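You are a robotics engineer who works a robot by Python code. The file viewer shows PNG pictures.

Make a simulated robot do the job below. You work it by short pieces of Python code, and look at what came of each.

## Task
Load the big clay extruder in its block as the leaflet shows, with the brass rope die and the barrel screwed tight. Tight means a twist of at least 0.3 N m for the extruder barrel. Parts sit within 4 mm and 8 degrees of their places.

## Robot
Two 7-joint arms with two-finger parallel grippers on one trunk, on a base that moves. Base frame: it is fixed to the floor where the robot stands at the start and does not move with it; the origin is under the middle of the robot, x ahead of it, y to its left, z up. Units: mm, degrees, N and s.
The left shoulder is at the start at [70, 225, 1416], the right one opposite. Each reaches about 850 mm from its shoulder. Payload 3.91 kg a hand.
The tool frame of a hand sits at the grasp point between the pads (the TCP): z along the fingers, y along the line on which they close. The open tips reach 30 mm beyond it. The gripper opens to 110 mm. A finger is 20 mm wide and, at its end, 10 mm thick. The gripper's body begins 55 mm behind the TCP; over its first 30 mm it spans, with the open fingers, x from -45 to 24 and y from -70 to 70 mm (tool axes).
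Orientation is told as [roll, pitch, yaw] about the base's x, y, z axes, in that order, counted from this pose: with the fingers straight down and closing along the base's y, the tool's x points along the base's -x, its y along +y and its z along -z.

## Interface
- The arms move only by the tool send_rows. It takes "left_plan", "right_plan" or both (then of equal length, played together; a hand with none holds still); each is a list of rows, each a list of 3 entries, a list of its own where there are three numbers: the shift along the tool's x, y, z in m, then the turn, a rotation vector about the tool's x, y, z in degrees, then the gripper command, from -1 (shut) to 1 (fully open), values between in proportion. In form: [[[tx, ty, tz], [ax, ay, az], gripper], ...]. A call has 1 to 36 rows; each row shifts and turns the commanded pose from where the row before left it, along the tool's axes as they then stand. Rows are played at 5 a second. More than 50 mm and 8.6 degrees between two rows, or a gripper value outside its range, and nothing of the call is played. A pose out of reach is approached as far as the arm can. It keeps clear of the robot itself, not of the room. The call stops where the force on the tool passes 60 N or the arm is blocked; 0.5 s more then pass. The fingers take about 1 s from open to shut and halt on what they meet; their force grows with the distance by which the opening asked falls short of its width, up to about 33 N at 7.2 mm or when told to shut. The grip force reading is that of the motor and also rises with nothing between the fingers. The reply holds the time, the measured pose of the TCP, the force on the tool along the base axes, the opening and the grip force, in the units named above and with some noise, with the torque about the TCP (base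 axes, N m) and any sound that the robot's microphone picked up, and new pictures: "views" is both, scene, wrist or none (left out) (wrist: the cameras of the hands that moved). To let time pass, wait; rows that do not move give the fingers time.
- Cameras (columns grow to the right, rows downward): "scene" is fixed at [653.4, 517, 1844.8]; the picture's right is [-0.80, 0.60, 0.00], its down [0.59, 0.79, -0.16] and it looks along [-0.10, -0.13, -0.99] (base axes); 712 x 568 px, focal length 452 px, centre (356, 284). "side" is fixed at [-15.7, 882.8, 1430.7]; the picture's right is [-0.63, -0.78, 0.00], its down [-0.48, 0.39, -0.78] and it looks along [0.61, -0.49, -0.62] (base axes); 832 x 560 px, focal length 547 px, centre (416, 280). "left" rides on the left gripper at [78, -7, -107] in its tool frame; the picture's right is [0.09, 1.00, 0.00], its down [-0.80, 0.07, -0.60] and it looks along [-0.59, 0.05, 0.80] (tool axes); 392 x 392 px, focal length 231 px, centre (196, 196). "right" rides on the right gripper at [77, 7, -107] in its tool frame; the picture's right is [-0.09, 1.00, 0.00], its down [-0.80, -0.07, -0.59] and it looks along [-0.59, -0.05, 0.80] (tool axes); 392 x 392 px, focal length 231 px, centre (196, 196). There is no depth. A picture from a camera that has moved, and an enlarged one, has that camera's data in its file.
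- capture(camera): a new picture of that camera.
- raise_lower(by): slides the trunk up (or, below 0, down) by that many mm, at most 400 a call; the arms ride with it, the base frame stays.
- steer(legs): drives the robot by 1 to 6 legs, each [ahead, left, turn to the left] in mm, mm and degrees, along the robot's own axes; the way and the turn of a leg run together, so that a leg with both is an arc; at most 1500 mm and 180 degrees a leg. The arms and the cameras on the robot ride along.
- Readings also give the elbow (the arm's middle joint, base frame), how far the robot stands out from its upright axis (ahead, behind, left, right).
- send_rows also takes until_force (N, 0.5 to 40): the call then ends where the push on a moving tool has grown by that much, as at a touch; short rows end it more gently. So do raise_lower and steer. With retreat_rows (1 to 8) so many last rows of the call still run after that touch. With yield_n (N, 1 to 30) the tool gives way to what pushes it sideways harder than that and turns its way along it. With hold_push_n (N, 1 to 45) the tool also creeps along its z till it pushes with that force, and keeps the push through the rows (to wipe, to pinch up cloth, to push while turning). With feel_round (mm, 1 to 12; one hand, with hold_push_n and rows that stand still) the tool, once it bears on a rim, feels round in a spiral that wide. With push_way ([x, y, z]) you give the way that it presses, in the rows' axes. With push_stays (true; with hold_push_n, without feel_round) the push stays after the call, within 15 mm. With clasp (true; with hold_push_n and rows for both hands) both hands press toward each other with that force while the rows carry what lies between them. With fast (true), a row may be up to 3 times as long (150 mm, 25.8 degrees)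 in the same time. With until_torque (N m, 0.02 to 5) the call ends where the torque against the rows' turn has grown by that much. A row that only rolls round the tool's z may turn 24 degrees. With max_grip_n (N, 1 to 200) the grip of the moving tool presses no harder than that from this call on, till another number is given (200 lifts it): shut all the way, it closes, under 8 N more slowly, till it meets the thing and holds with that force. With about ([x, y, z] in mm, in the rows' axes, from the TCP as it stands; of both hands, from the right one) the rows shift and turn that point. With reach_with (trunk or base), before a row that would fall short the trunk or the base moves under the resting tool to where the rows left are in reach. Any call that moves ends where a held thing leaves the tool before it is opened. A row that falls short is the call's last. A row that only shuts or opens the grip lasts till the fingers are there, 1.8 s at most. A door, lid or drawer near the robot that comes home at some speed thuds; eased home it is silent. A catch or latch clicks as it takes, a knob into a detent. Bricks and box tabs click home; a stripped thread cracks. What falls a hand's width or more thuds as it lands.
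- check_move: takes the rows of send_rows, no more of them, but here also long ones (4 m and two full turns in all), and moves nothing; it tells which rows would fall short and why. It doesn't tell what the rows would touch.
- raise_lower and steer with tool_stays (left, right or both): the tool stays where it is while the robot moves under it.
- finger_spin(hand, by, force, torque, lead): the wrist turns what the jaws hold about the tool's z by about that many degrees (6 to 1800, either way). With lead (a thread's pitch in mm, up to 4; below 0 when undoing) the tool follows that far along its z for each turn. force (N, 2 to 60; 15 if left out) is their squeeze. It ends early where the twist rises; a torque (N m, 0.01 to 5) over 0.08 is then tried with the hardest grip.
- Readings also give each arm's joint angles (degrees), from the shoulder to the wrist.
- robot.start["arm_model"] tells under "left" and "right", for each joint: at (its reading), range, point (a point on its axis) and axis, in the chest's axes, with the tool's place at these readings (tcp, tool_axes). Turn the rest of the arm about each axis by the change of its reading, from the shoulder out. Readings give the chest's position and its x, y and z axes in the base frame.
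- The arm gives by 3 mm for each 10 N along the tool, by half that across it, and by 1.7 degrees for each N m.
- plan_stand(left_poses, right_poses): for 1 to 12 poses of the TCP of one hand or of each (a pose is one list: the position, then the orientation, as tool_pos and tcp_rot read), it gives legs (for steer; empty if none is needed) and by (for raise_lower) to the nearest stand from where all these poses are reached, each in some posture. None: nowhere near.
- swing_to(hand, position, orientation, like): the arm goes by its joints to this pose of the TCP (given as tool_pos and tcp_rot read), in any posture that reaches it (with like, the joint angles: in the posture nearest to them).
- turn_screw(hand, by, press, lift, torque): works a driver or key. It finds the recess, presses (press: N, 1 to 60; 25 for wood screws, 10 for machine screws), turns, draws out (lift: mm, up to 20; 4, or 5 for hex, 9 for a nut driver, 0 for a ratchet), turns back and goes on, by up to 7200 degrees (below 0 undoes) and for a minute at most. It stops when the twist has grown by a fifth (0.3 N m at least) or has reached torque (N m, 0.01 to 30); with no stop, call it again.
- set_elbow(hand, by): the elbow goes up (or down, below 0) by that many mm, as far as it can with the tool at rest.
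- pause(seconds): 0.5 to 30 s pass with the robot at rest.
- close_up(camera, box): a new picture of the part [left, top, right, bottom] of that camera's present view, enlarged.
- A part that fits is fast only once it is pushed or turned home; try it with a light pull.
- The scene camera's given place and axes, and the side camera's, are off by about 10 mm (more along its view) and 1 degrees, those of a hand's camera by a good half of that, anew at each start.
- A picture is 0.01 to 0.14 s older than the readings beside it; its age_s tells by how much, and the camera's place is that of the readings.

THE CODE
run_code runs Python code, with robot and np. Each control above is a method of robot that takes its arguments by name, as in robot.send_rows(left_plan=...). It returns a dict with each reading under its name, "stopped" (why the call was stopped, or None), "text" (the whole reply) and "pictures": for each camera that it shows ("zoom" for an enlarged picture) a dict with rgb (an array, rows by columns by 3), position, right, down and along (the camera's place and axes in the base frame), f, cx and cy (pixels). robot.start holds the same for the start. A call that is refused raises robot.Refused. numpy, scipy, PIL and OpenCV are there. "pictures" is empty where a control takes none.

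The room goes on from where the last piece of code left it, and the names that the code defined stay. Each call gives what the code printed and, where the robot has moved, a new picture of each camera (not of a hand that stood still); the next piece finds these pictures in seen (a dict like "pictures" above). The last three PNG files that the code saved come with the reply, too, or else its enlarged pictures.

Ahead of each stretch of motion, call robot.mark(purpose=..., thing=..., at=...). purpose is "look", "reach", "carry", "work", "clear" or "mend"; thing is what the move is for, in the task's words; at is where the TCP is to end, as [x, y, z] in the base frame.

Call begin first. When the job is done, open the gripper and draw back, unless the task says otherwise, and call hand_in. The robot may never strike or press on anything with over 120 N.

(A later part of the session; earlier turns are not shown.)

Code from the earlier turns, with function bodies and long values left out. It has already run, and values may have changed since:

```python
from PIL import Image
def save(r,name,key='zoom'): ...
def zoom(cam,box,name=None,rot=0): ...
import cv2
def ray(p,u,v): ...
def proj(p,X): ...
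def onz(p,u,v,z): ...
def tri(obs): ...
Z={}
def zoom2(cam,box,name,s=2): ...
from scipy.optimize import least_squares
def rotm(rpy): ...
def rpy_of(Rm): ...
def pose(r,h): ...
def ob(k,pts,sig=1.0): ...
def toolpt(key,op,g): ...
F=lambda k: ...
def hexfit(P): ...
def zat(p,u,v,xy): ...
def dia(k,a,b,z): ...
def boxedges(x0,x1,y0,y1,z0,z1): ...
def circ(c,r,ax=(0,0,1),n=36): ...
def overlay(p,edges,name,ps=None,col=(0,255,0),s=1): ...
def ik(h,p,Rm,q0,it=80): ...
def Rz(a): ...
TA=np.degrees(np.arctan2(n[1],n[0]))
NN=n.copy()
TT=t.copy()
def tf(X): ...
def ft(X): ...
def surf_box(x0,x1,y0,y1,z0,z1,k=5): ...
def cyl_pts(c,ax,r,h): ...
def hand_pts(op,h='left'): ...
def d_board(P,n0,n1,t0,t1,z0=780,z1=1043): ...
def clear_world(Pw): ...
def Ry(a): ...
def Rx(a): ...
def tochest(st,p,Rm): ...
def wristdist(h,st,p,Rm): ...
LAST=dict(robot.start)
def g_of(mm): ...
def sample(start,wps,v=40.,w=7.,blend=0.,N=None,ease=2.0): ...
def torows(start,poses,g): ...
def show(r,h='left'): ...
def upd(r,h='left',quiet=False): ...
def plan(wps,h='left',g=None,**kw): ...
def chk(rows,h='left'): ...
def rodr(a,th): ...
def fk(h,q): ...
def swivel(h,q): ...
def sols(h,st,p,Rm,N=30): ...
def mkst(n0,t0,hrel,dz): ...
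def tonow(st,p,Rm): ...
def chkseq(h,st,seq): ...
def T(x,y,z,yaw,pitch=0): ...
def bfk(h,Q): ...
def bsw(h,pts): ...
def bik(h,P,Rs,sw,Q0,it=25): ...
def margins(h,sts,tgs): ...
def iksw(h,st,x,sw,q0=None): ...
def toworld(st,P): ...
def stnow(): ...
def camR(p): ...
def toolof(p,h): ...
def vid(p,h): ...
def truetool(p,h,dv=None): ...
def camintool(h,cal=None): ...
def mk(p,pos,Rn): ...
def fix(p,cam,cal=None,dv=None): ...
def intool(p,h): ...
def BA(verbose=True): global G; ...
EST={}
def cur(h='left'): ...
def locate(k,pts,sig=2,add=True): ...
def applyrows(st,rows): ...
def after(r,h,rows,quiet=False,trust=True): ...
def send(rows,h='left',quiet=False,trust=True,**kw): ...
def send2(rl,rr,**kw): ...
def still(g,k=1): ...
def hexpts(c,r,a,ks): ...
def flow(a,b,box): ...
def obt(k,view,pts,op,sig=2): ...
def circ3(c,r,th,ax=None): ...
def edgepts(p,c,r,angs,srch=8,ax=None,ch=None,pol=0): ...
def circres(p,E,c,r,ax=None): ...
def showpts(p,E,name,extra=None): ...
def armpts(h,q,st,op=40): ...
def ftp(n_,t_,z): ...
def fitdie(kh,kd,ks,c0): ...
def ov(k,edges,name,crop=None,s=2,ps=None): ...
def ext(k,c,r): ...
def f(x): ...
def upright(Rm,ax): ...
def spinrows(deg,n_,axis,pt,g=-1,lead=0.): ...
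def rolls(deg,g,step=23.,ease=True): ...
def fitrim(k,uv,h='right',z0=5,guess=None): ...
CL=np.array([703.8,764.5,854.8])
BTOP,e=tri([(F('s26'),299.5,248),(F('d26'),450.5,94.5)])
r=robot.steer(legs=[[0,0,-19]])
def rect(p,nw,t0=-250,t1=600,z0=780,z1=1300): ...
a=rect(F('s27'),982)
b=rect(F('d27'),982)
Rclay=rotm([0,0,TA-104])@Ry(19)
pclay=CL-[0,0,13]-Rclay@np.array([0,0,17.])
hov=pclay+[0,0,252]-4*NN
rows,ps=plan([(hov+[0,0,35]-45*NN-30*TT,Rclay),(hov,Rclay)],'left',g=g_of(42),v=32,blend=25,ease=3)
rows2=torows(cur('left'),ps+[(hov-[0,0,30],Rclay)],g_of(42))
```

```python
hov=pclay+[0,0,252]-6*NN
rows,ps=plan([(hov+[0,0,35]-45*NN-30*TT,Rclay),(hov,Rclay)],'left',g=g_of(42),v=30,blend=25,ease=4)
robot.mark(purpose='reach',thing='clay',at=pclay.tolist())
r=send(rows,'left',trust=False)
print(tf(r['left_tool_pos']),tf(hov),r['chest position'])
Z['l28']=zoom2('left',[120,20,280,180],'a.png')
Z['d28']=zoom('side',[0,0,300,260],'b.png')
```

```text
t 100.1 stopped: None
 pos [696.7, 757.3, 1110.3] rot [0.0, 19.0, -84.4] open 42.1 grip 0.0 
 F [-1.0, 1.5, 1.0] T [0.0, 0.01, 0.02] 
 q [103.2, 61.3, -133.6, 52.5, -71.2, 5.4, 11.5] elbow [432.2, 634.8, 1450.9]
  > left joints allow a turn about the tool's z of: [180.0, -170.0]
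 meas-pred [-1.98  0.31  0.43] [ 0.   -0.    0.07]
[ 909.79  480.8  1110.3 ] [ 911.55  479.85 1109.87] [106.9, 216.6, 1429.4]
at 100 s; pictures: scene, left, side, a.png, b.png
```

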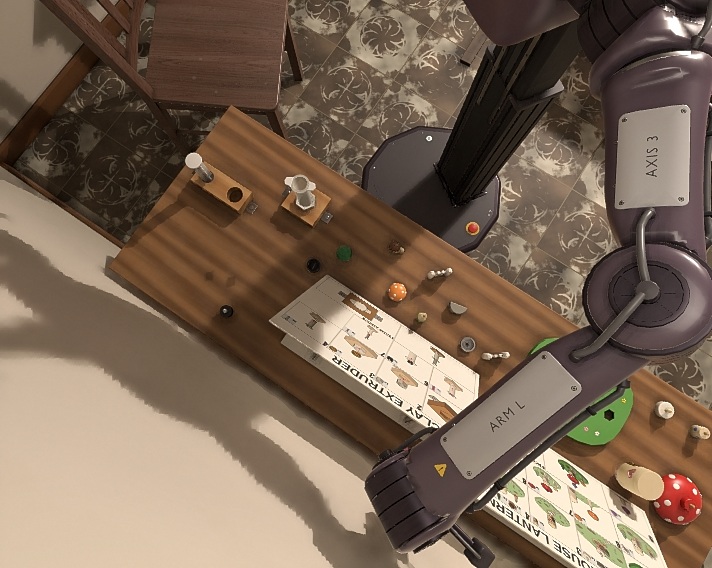

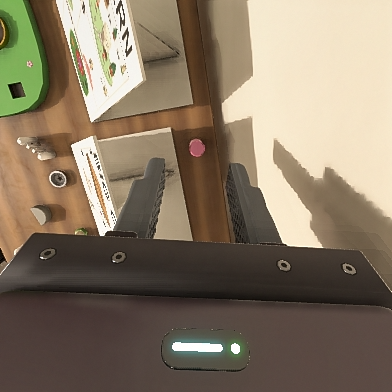

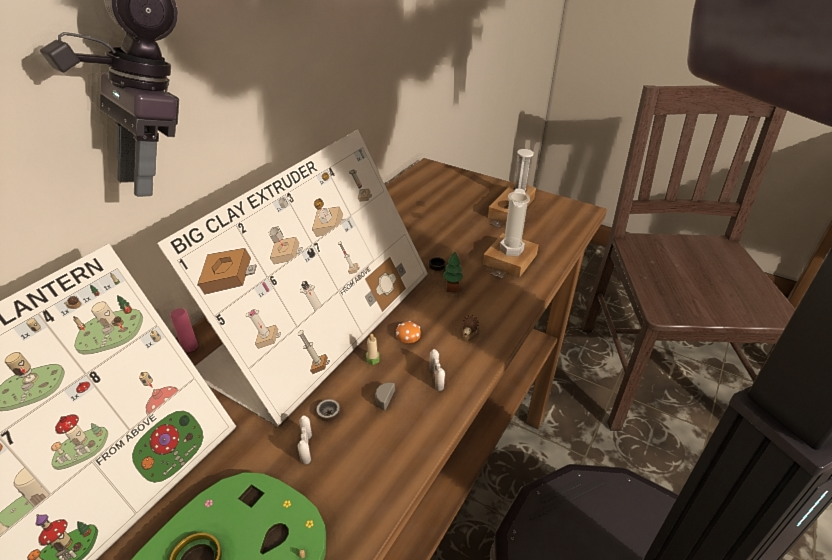

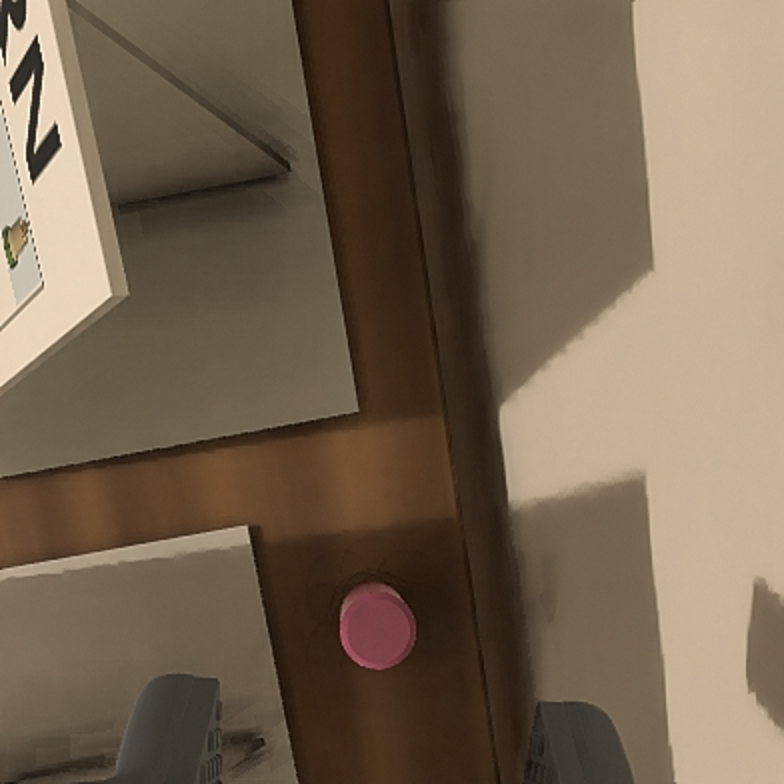

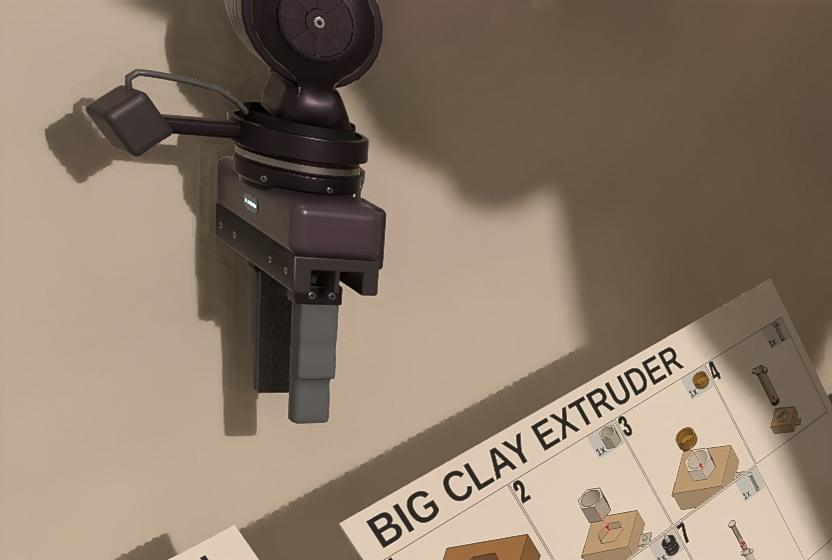

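```python
pl=F('l28')
print('clay',onz(pl,378,631,854.8),tri([(pl,378,631),(F('d_clay'),368,196),(F('s_clay'),373,328)]))
print('l2 corner',[tf(x) if i==0 else x for i,x in enumerate(tri([(pl,112,296),(F('s_gap'),372,428),(F('d_gap'),194,59)]))],tf(onz(pl,129,294,1038)))
X,e=tri([(pl,653,269),(F('d28'),166,535)]);print('wall',tf(X),e)
print('table edge',tf(onz(pl,459,520,778.5)))
def armpts_meas(h,op):
    q=np.array(LAST[h+'_joint angles']);p_,R_m,pts,axs=fk(h,q);P,Rr=cur(h)
    M=Rr@R_m.T;tr=lambda X:(M@(X-p_).T).T+P
    d=pts[4]-pts[3]
    return dict(hand=(Rr@hand_pts(op,h).T).T+P,j6=tr(cyl_pts(pts[5],axs[5],37,43)),j5=tr(cyl_pts(pts[4],axs[4],42,42)),fore=tr(cyl_pts((pts[3]+pts[4])/2,d/np.linalg.norm(d),48,140)))
A=armpts_meas('left',42);p_,R_m=cur('left');off=pclay-p_;print('off',tf(off))
for k in A:
    print(k,[{a:round(float(b)) for a,b in clear_world(A[k]+off+[0,0,dz]).items()} for dz in(0,20,50,100,150,200)])
p=zoom2('left',[60,110,200,250],'a.png');Z['l28b']=p
E=boxedges(-22.5,22.5,-56,56,-106,-55)+boxedges(-45,-22,-18,18,-105,-65)+circ((0,0,-138),37)+circ((0,0,-106),37)+boxedges(64,102,-23,9,-138,-98)+boxedges(-10,10,-31,31,8,30)
Ew=[(p_+R_m@a,p_+R_m@b) for a,b in E]+[(a,a+[0,0,.7]) for a in A['j6']]
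Z['d28b']=zoom('side',[20,0,260,200]);ov('d28b',Ew,'b.png',s=1)
```

```text
clay [703.32 765.4  854.8 ] (array([703.58, 764.82, 854.83]), [np.float64(0.6335932421932426), np.float64(0.36439341444383627), np.float64(0.3284160278482192)])
l2 corner [array([ 884.51,  560.42, 1041.98]), [np.float64(0.5200248434505806), np.float64(0.8249139073317484), np.float64(0.44307744150657274)]] [ 886.1   561.14 1038.  ]
wall [980.41 557.44 997.73] [np.float64(0.3025084758395025), np.float64(0.3025084758393208)]
table edge [957.93 515.86 778.5 ]
off [   7.76   -0.96 -252.43]
hand [{'wall': 7, 'l1': 54, 'l2': 34}, {'wall': 7, 'l1': 44, 'l2': 28}, {'wall': 7, 'l1': 30, 'l2': 24}, {'wall': 7, 'l1': 11, 'l2': 45}, {'wall': 7, 'l1': 17, 'l2': 57}, {'wall': 7, 'l1': 39, 'l2': 52}]
j6 [{'wall': 23, 'l1': 10, 'l2': 86}, {'wall': 23, 'l1': 10, 'l2': 87}, {'wall': 23, 'l1': 21, 'l2': 94}, {'wall': 23, 'l1': 62, 'l2': 119}, {'wall': 23, 'l1': 110, 'l2': 153}, {'wall': 23, 'l1': 160, 'l2': 194}]
j5 [{'wall': 31, 'l1': 24, 'l2': 119}, {'wall': 31, 'l1': 40, 'l2': 129}, {'wall': 31, 'l1': 66, 'l2': 146}, {'wall': 31, 'l1': 112, 'l2': 182}, {'wall': 31, 'l1': 160, 'l2': 223}, {'wall': 31, 'l1': 209, 'l2': 267}]
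fore [{'wall': 70, 'l1': 28, 'l2': 129}, {'wall': 70, 'l1': 47, 'l2': 138}, {'wall': 70, 'l1': 75, 'l2': 153}, {'wall': 70, 'l1': 122, 'l2': 185}, {'wall': 70, 'l1': 170, 'l2': 222}, {'wall': 70, 'l1': 219, 'l2': 263}]
at 100 s; pictures: a.png, b.png
```

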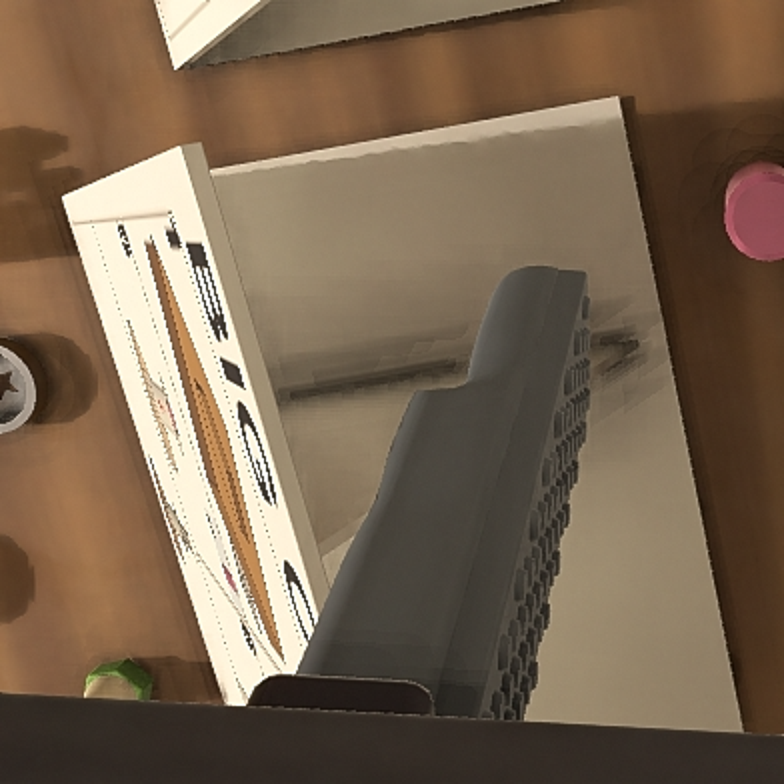

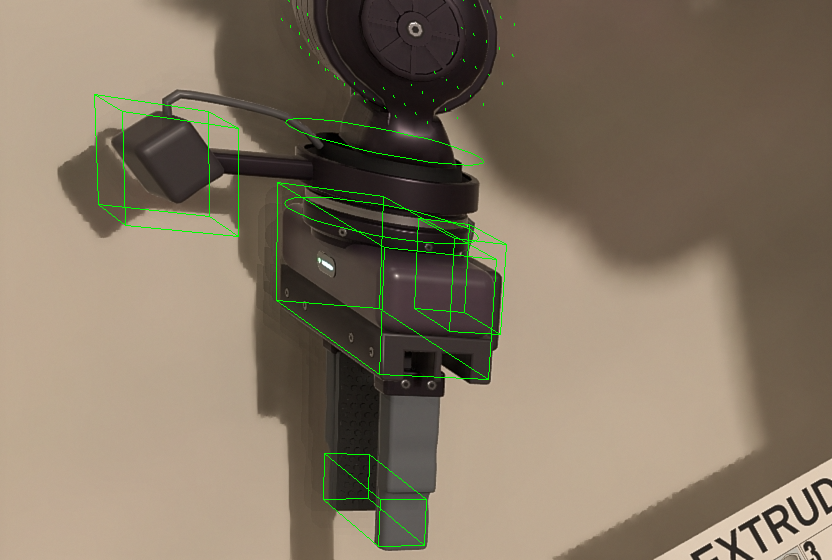

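```python
CL=np.array([703.6,764.8,854.8]);pclay=CL-[0,0,13]-Rclay@np.array([0,0,17.])
p_,R_m=cur('left');tgt=pclay+[1.0,0.5,236]-1.5*NN
rows,ps=plan([(tgt,Rclay)],'left',g=g_of(42),v=7,ease=1)
robot.mark(purpose='reach',thing='clay',at=pclay.tolist())
r=send(rows,'left',trust=False);print(tf(r['left_tool_pos']),tf(tgt))
A=armpts_meas('left',42)
cs=[clear_world(np.concatenate(list(A.values()))+np.array([-.004,-.002,-1])*dz) for dz in range(0,240,10)]
cm={k:round(min(c[k] for c in cs),1) for k in cs[0]};print(cm)
if min(cm.values())>5:
    r=robot.raise_lower(by=-185,until_force=6);upd(r,'left');EST.clear();print(tf(r['left_tool_pos']))
    Z['l29']=zoom2('left',[120,70,280,230],'a.png');Z['d29']=zoom('side',[40,100,300,360],'b.png')
```

```text
t 101.3 stopped: None
 pos [704.8, 757.4, 1093.3] rot [-0.1, 19.0, -84.4] open 42.1 grip 0.1 
 F [0.4, 0.4, -0.3] T [-0.02, -0.02, -0.01] 
 q [98.9, 58.7, -133.2, 48.4, -68.8, 7.9, 11.5] elbow [438.5, 622.7, 1441.0]
  > left joints allow a turn about the tool's z of: [190.0, -170.0]
 meas-pred [ 1.08 -1.89 -0.57] [-0.01  0.09  0.1 ]
[ 917.46  478.19 1093.3 ] [ 917.07  480.33 1093.87]
{'wall': np.float64(7.3), 'l1': np.float64(8.6), 'l2': np.float64(23.3)}
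t 113.3 stopped: None
 pos [703.0, 759.0, 909.2] rot [0.0, 19.0, -84.4] open 42.1 grip 0.0 
 F [-0.2, 0.1, 0.0] T [-0.01, -0.03, 0.02] 
 q [97.2, 58.9, -130.8, 47.7, -69.1, 6.8, 10.8] elbow [443.2, 623.8, 1258.6]
[916.3 480.3 909.2]
at 113 s; pictures: scene, right, left, side, a.png, b.png
```

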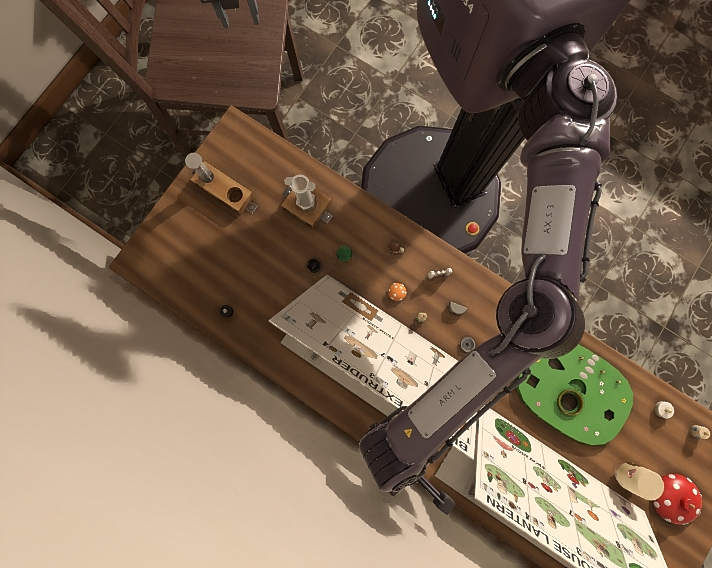

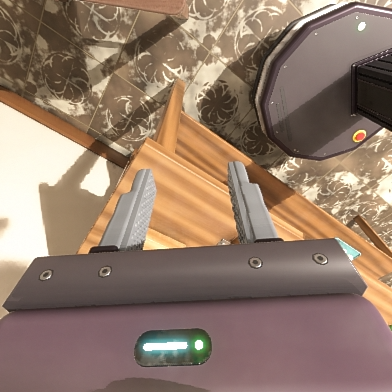

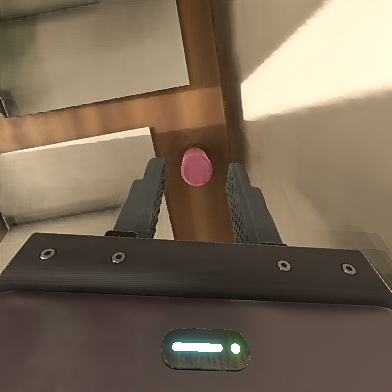

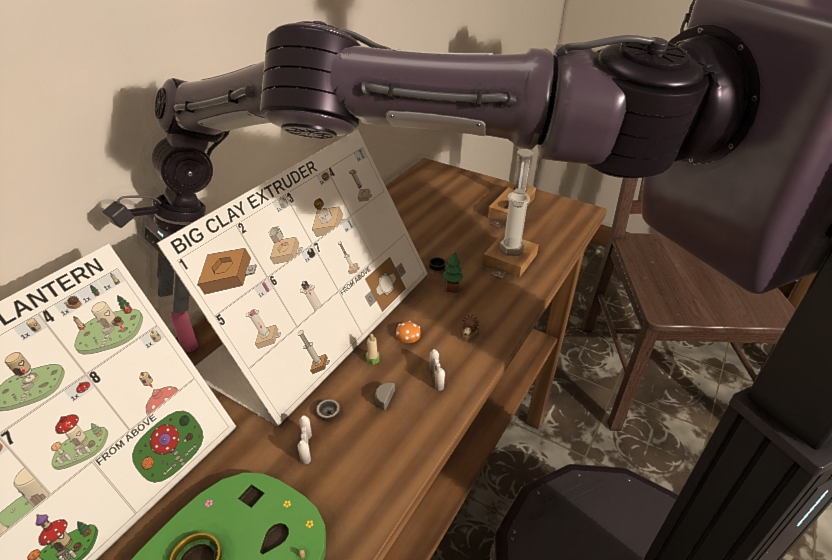

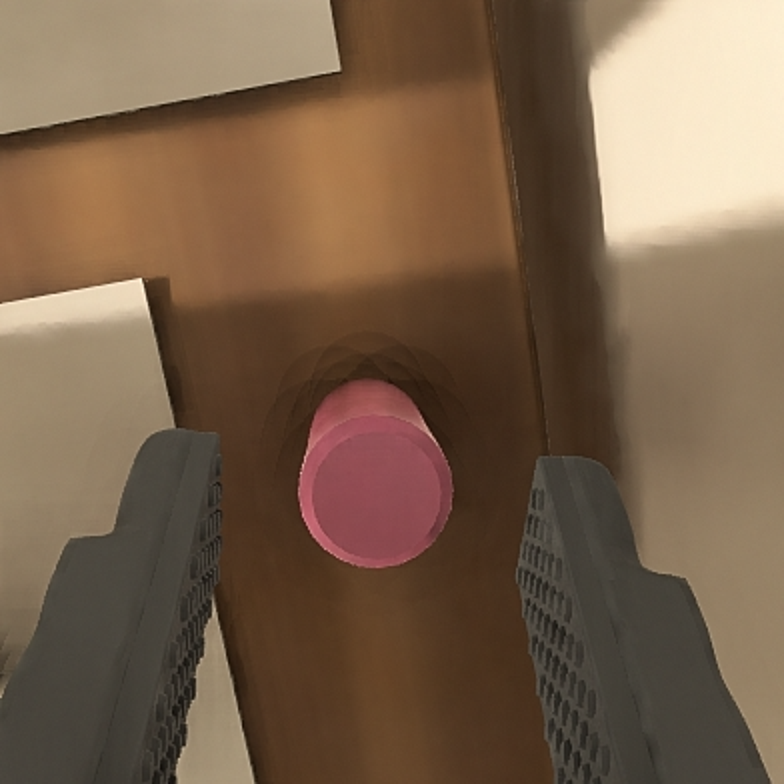

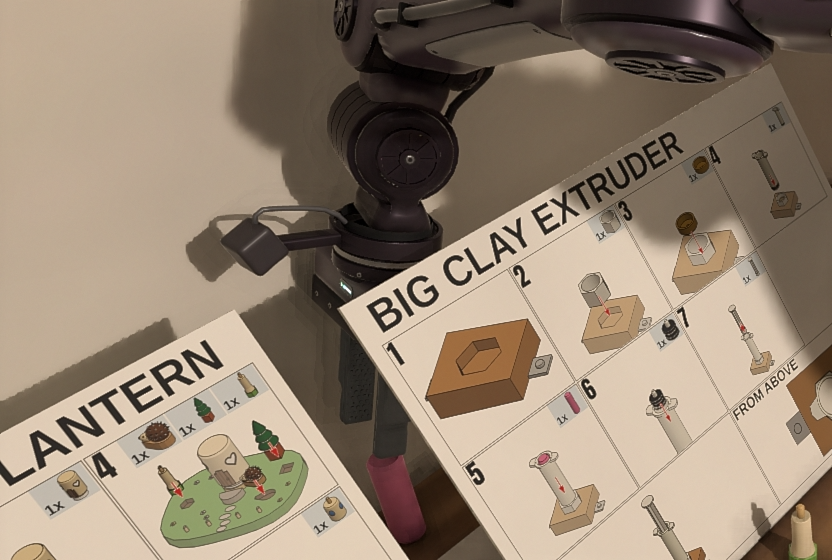

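```python
c=onz(F('l29'),376,494,854.8);a,b=toolof(Z['l29'],'left');print(c,a,'offset for grasp (n,t,z)',tf(c-[0,0,13]-b@np.array([0,0,17.])-a))
A=armpts_meas('left',42)
for k in A: print(k,[{a:round(float(b)) for a,b in clear_world(A[k]+[0,0,-dz]).items()} for dz in(0,25,45,52)])
```

```text
[704.69 765.92 854.8 ] [704.38 758.76 908.22] offset for grasp (n,t,z) [  1.34   1.26 -50.35]
hand [{'wall': 9, 'l1': 28, 'l2': 22}, {'wall': 9, 'l1': 40, 'l2': 26}, {'wall': 9, 'l1': 50, 'l2': 31}, {'wall': 9, 'l1': 53, 'l2': 33}]
j6 [{'wall': 24, 'l1': 20, 'l2': 95}, {'wall': 24, 'l1': 10, 'l2': 88}, {'wall': 24, 'l1': 8, 'l2': 86}, {'wall': 24, 'l1': 9, 'l2': 86}]
j5 [{'wall': 33, 'l1': 66, 'l2': 148}, {'wall': 33, 'l1': 43, 'l2': 133}, {'wall': 33, 'l1': 28, 'l2': 123}, {'wall': 33, 'l1': 22, 'l2': 120}]
fore [{'wall': 72, 'l1': 75, 'l2': 155}, {'wall': 72, 'l1': 52, 'l2': 142}, {'wall': 72, 'l1': 34, 'l2': 133}, {'wall': 72, 'l1': 27, 'l2': 130}]
at 113 s; pictures: none, as the robot has not moved
```

```python
robot.mark(purpose='reach',thing='clay',at=pclay.tolist())
r=robot.raise_lower(by=-49,until_force=5);upd(r,'left');EST.clear()
if not r['stopped']:
    r=send(still(-1),'left',max_grip_n=10,trust=False)
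Z['l30']=zoom2('left',[130,110,270,250],'a.png');Z['d30']=zoom('side',[125,285,245,365],'b.png')
```

```text
t 116.9 stopped: None
 pos [703.8, 760.1, 859.8] rot [-0.1, 19.0, -84.4] open 42.1 grip 0.0 
 F [0.8, 0.3, -0.3] T [-0.02, -0.01, -0.01] 
 q [96.9, 58.7, -130.5, 47.1, -69.1, 6.9, 10.5] elbow [440.2, 623.2, 1208.5]
t 118.7 stopped: None
 pos [703.4, 759.7, 860.2] rot [0.2, 18.8, -84.5] open 24.8 grip 8.5 
 F [0.7, 0.1, 0.4] T [0.0, 0.0, 0.02] 
 q [97.0, 59.0, -130.3, 47.5, -69.1, 6.7, 10.5] elbow [439.7, 625.7, 1209.4]
  > left joints allow a turn about the tool's z of: [190.0, -170.0]
 meas-pred [-0.4 -0.4  0.4] [-0.17 -0.3  -0.2 ]
at 119 s; pictures: scene, right, left, side, a.png, b.png
```

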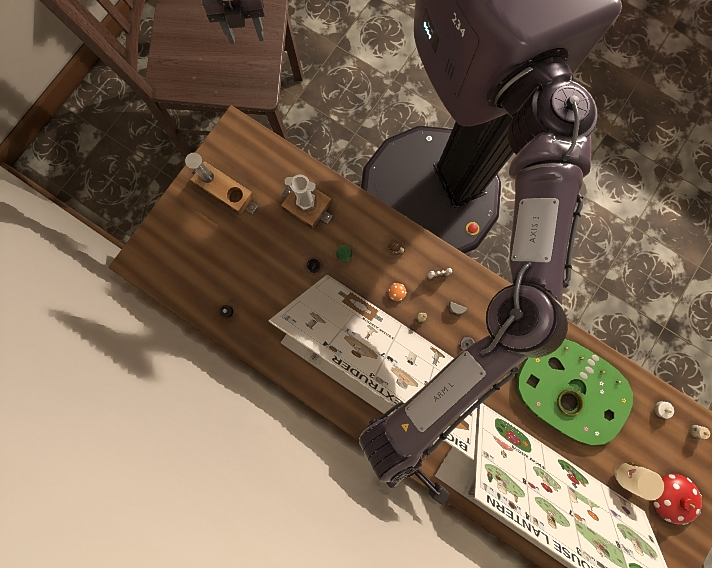

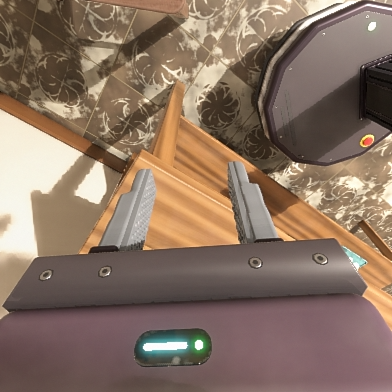

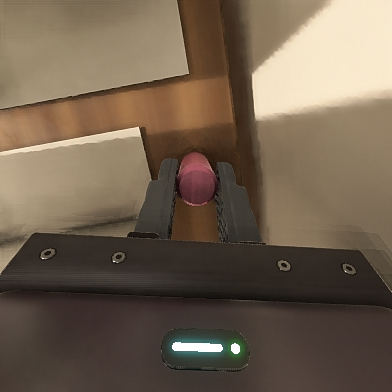

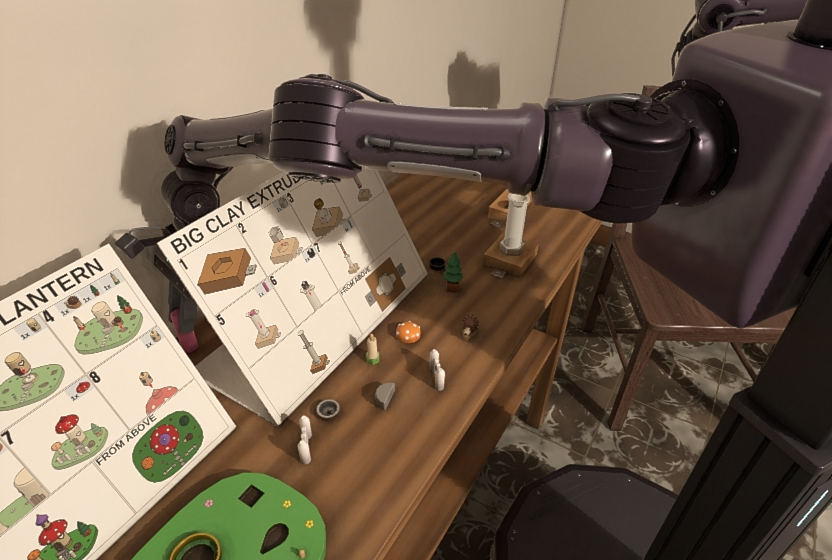

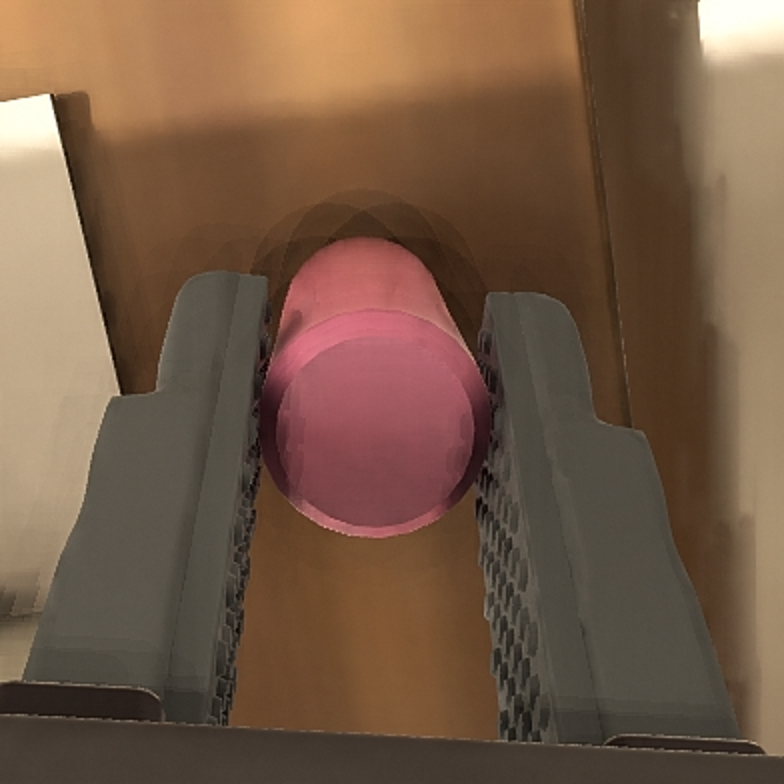

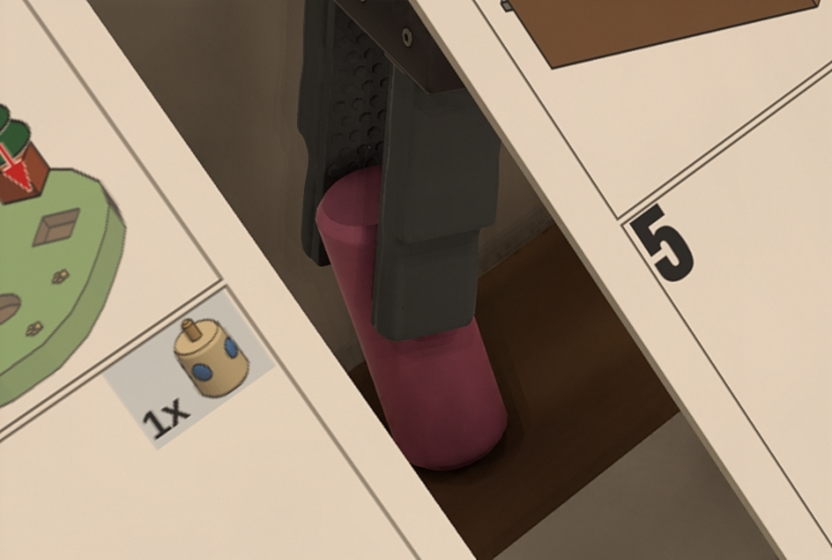

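```python
p_,R_m=cur('left');CT=R_m.T@(np.array([703.0,764.4,854.8])-p_);CA=R_m.T@np.array([0,0,-1.]);CB=CT+76.3*CA;print(CT,CA,CB)
robot.mark(purpose='carry',thing='clay',at=[546.6,160,970])
r=robot.raise_lower(by=225);upd(r,'left');EST.clear();print(r['trunk travel left (down, up)'])
p_,R_m=cur('left')
Rins=upright(rotm([0,0,-80])@Ry(19),CA);pins=BTOP+[0,0,14]-Rins@CB;print(pins,rpy_of(Rins))
wps=[(p_+[0,0,75]-22*NN-20*TT,R_m),(ftp(770,370,1165),R_m),(pins+[0,0,50],Rins),(pins,Rins)]
rows,ps=plan(wps,'left',g=-1,v=34,blend=22,ease=3);chk(rows,'left')
for x in ps[:12]:
    H=np.concatenate([(x[1]@hand_pts(25).T).T+x[0],cyl_pts(x[0]+x[1]@(CT+CB)/2,x[1]@CA,12.5,38)]);print(tf(x[0]),{a:round(float(b)) for a,b in clear_world(H).items()})
```

```text
[2.72 0.03 6.63] [-0.32 -0.    0.95] [-21.86  -0.22  78.86]
t 122.0 stopped: None
 pos [704.1, 759.2, 1084.6] rot [0.2, 18.8, -84.5] open 24.7 grip 8.7 
 F [0.2, -0.3, 0.3] T [0.03, -0.02, -0.03] 
 q [97.3, 59.4, -129.9, 48.0, -69.5, 6.3, 10.4] elbow [440.1, 625.5, 1431.8]
[-917.0, 23.0]
[ 547.34  160.   1017.21] [  0.2   18.8  -79.94]
25 rows: left hand would fall short: row 8 (row 8: joint 3, 5 at its end (1 is at the shoulder); short by 33.0 mm and 0.0 degrees; another posture of the arm reaches the last pose; with reach_with the robot looks for a place from which the rows are in reach)
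[ 915.86  478.72 1089.85] {'wall': 9, 'l1': 57, 'l2': 59}
[ 911.24  474.52 1105.59] {'wall': 14, 'l1': 59, 'l2': 69}
[ 903.55  467.53 1131.83] {'wall': 21, 'l1': 54, 'l2': 74}
[ 890.15  456.54 1156.42] {'wall': 35, 'l1': 50, 'l2': 89}
[ 864.67  438.03 1160.92] {'wall': 60, 'l1': 37, 'l2': 110}
[ 837.18  418.28 1162.11] {'wall': 88, 'l1': 35, 'l2': 136}
[ 809.69  398.52 1163.29] {'wall': 115, 'l1': 38, 'l2': 164}
[ 782.41  378.6  1164.33] {'wall': 143, 'l1': 53, 'l2': 194}
[ 761.83  353.49 1160.96] {'wall': 163, 'l1': 68, 'l2': 223}
[ 747.    323.91 1153.79] {'wall': 178, 'l1': 77, 'l2': 253}
[ 732.23  294.29 1146.59] {'wall': 193, 'l1': 86, 'l2': 284}
[ 717.45  264.68 1139.39] {'wall': 207, 'l1': 96, 'l2': 314}
at 122 s; pictures: scene, right, left, side
```

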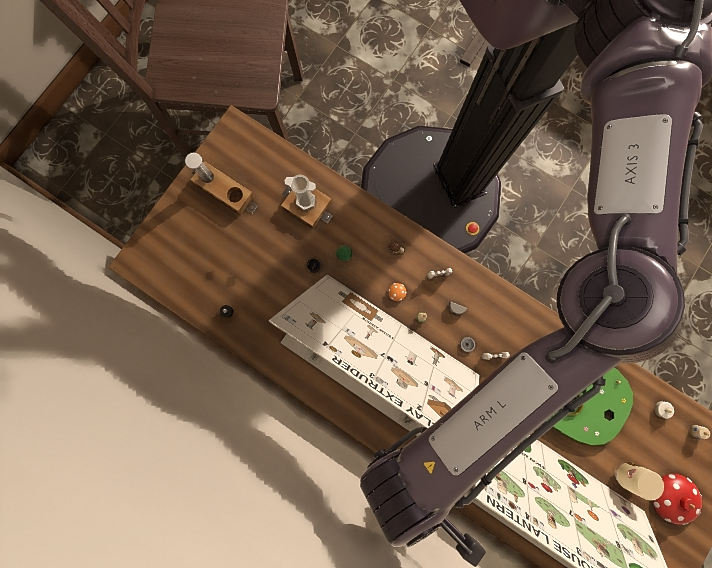

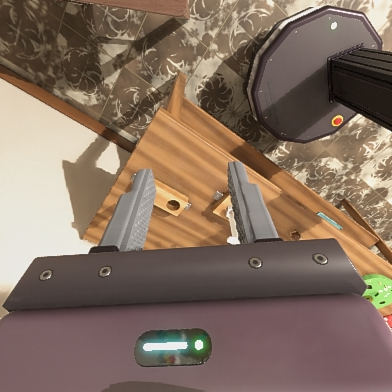

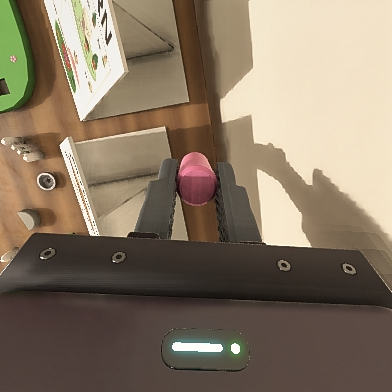

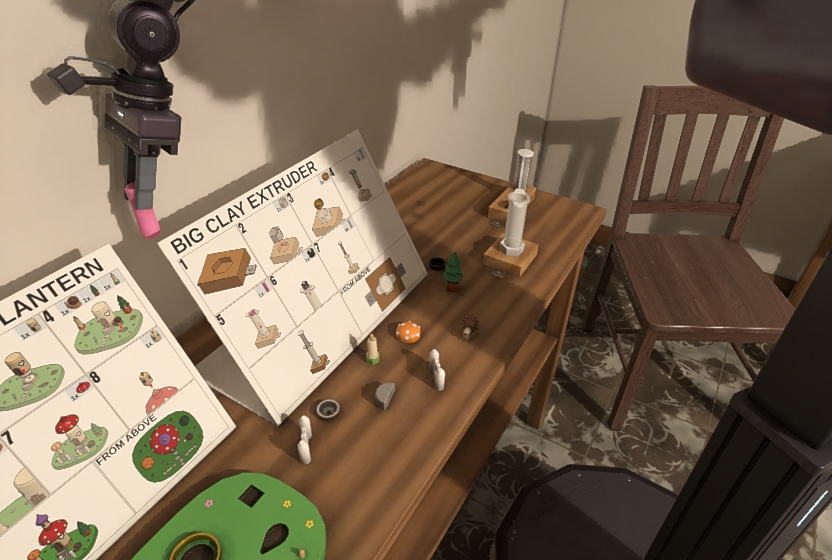

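```python
def cl_path(ps):
    return min(min(clear_world(np.concatenate([(x[1]@hand_pts(25).T).T+x[0],cyl_pts(x[0]+x[1]@(CT+CB)/2,x[1]@CA,12.5,38)]))[k] for k in('l1','l2')) for x in ps)
V={}
for nm,(t1,t2,zt,yw) in dict(a=(440,300,1148,-84),b=(400,240,1148,-84),c=(440,300,1148,-105),d=(440,300,1148,-65)).items():
    Rm2=upright(rotm([0,0,yw])@Ry(19),CA)
    wps=[(ftp(890,t1,zt),R_m),(ftp(780,t2,zt),Rm2),(pins+[0,0,45],Rins),(pins,Rins)]
    rows,ps=plan(wps,'left',g=-1,v=32,blend=18,ease=3);V[nm]=(rows,ps);print(nm,round(cl_path(ps),1),end=' ');chk(rows,'left')
```

```text
a 20.5 26 rows: every row is in reach
b 20.5 25 rows: every row is in reach
c 20.5 26 rows: every row is in reach
d 20.5 26 rows: every row is in reach
at 122 s; pictures: scene, side
```

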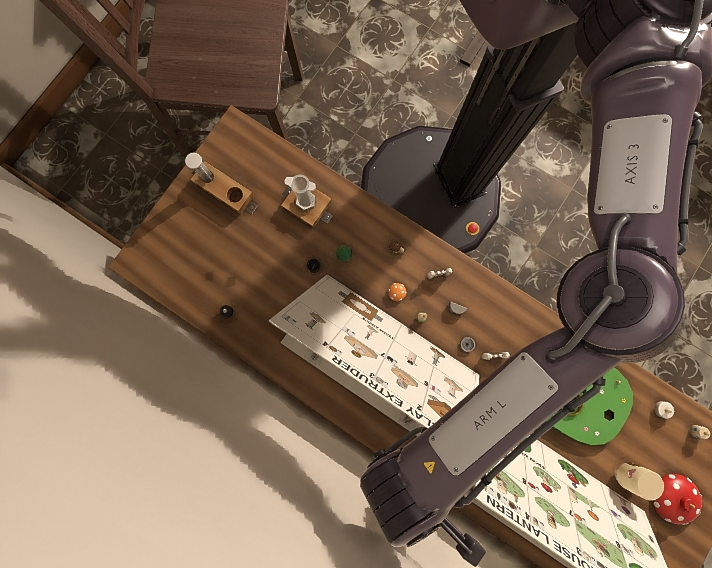

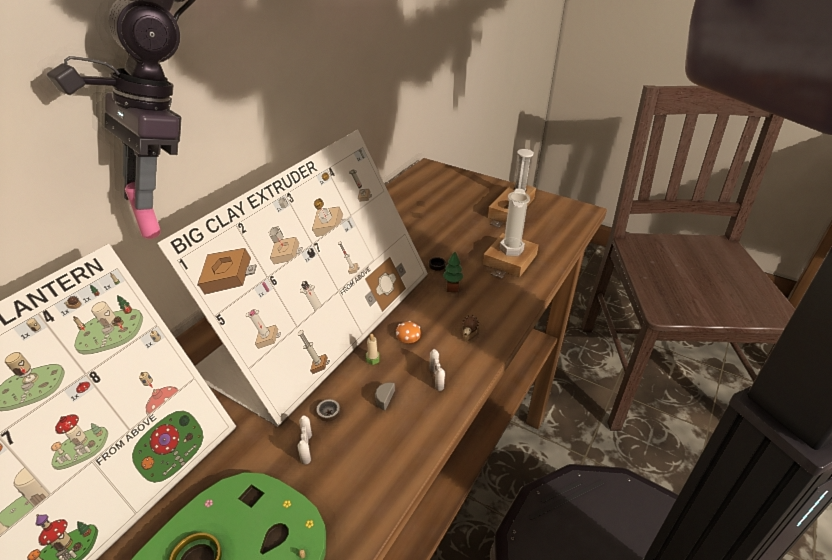

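```python
rows,ps=V['b']
robot.mark(purpose='carry',thing='clay',at=(pins-[0,0,58]).tolist())
r=send(rows,'left',trust=False)
Z['l31']=zoom2('left',[130,90,270,230],'a.png');Z['d31']=zoom('side',[465,135,575,225],'b.png');Z['s31']=zoom('scene',[255,135,345,225],'c.png')
```

```text
t 128.0 stopped: None
 pos [547.1, 158.7, 1014.5] rot [0.0, 18.9, -79.8] open 24.7 grip 8.8 
 F [-0.5, 0.0, -0.7] T [0.0, -0.03, -0.02] 
 q [93.7, -5.3, -129.0, 74.5, -71.4, 17.8, 101.3] elbow [503.0, 308.8, 1428.6]
  > left joints allow a turn about the tool's z of: [280.0, -70.0]
 meas-pred [-0.24 -1.3  -2.71] [0.07 0.2  0.2 ]
at 128 s; pictures: scene, left, side, a.png, b.png, c.png
```

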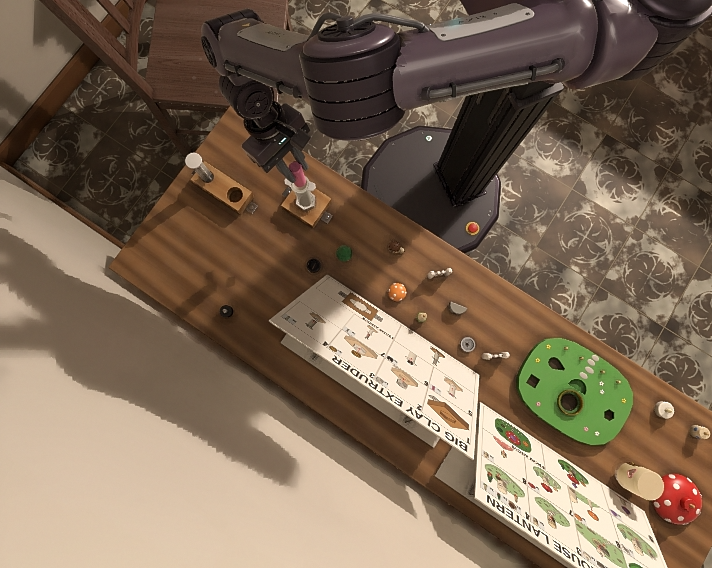

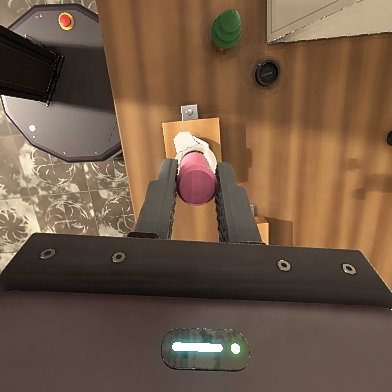

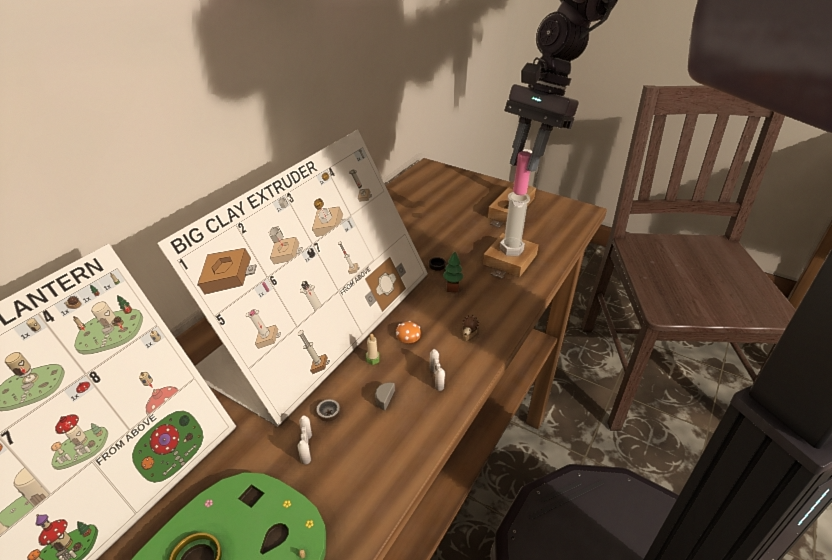

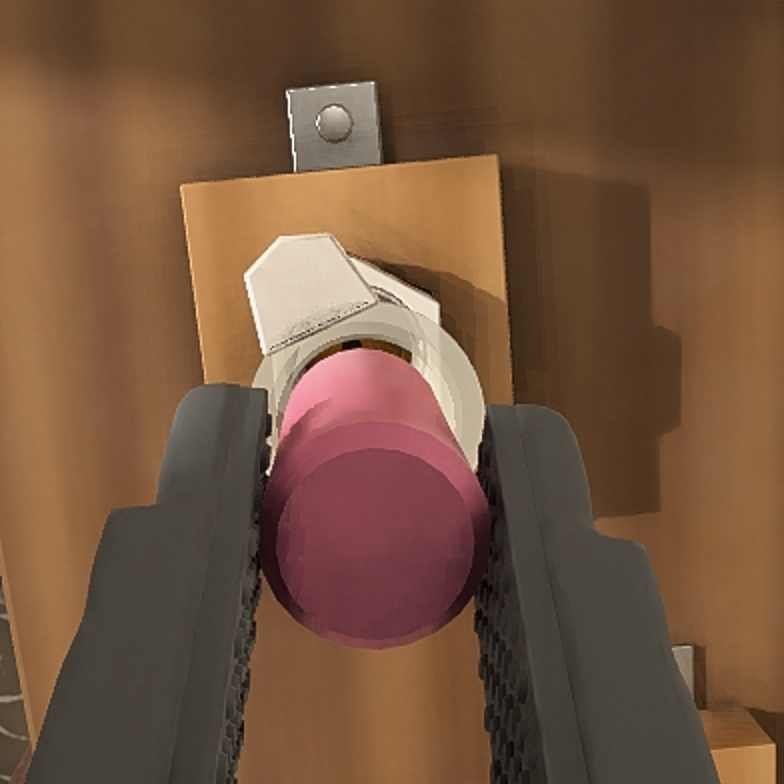

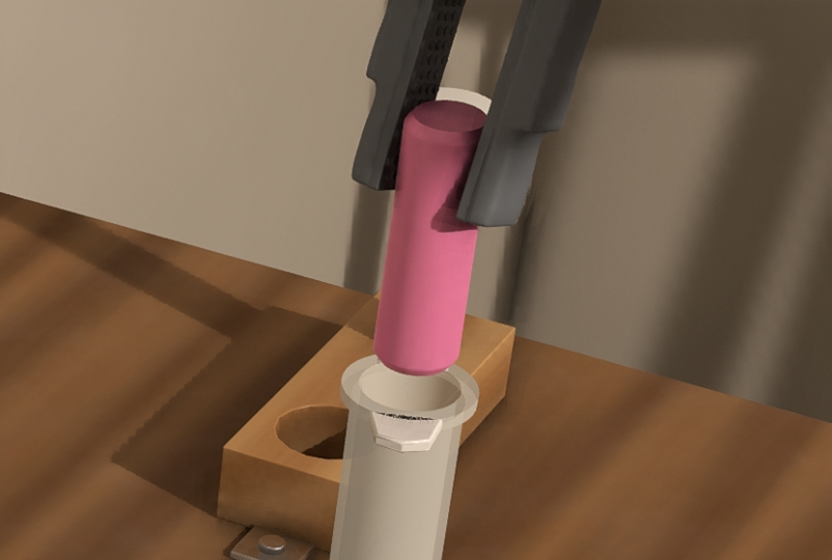

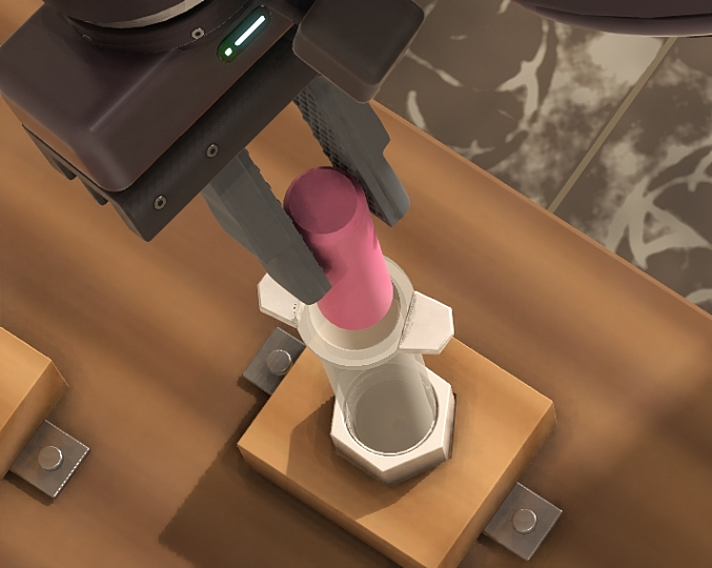

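```python
ct,e=tri([(F('d31'),450,116),(F('s31'),323,200)]);print('top',ct,e)
def f(x):
    d=ext('d31',x+[0,0,3],12.4);s_=ext('s31',x+[0,0,3],12.4);d0=ext('d31',x,10.3)
    return [d[0]-374.5,d[1]-459.5,(d0[3]-375)/2,s_[1]-392.5,s_[3]-330]
s=least_squares(f,[546,163,933]);cb=s.x;print('foot',cb,s.fun,'barrel',BTOP,tri([(F('d31'),410,390),(F('s31'),355,310)]))
E=circ(cb+[0,0,3],12.4)+circ(ct,10.3)+circ(BTOP,15)
ov('d31',E,'b.png',(320,80,540,460),2);ov('s31',E,'c.png',(250,150,470,380),3)
```

```text
top [ 545.51  165.7  1010.94] [np.float64(0.4530384224386428), np.float64(0.45303842243862746)]
foot [545.66 165.81 933.06] [ 0.1  -0.6   0.25  0.04 -0.57] barrel [546.57 164.66 921.51] (array([547.11, 164.6 , 921.16]), [np.float64(0.17532040323511194), np.float64(0.17532040323507095)])
at 128 s; pictures: b.png, c.png
```

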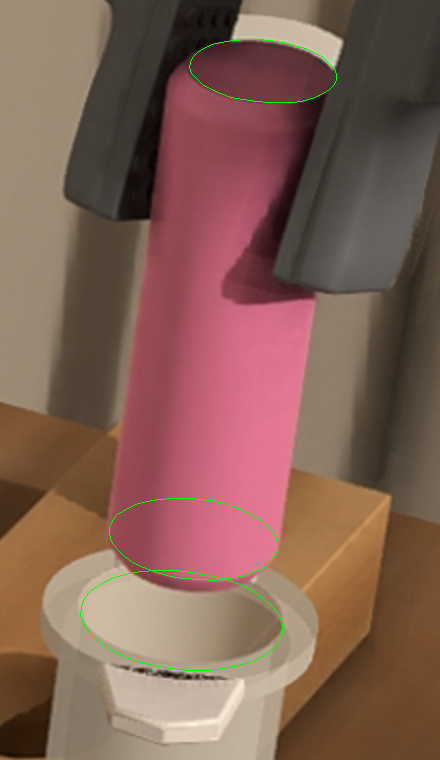

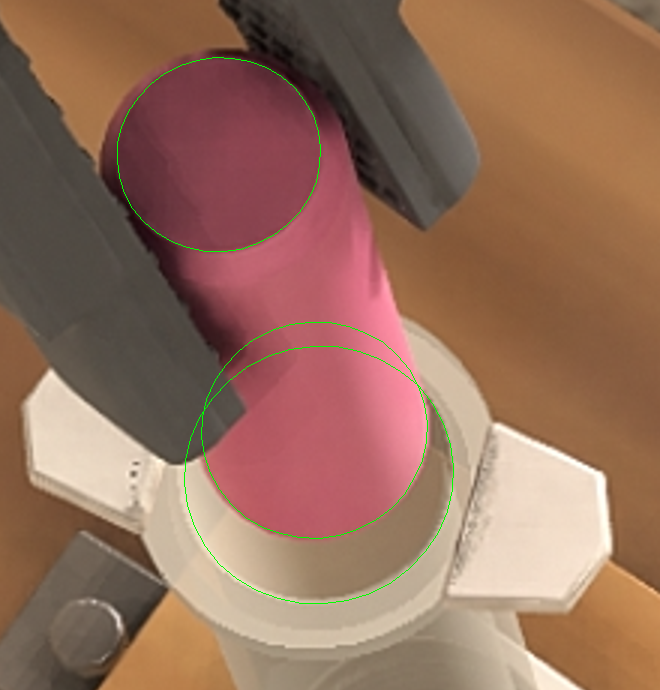

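```python
BTOP=np.array([546.85,164.6,921.4])
p_,R_m=cur('left');d=BTOP-cb;d[2]=0
rows,ps=plan([(p_+d-[0,0,5],R_m),(p_+d-[0,0,58],R_m)],'left',g=-1,v=5,ease=1);chk(rows,'left')
robot.mark(purpose='carry',thing='clay',at=(p_+d-[0,0,58]).tolist())
r=send(rows,'left',until_force=4,trust=False)
Z['d32']=zoom('side',[455,145,575,275],'b.png')
```

```text
13 rows: every row is in reach
t 131.1 stopped: None
 pos [550.3, 157.8, 958.2] rot [0.0, 18.9, -79.8] open 24.7 grip 8.5 
 F [-0.6, -0.2, -0.1] T [-0.01, 0.01, 0.0] 
 q [84.9, -8.1, -131.4, 64.3, -69.5, 14.7, 97.5] elbow [490.8, 297.4, 1385.2]
  > left joints allow a turn about the tool's z of: [280.0, -80.0]
 meas-pred [2.01 0.31 1.7 ] [ 0. -0. -0.]
at 131 s; pictures: scene, left, side, b.png
```

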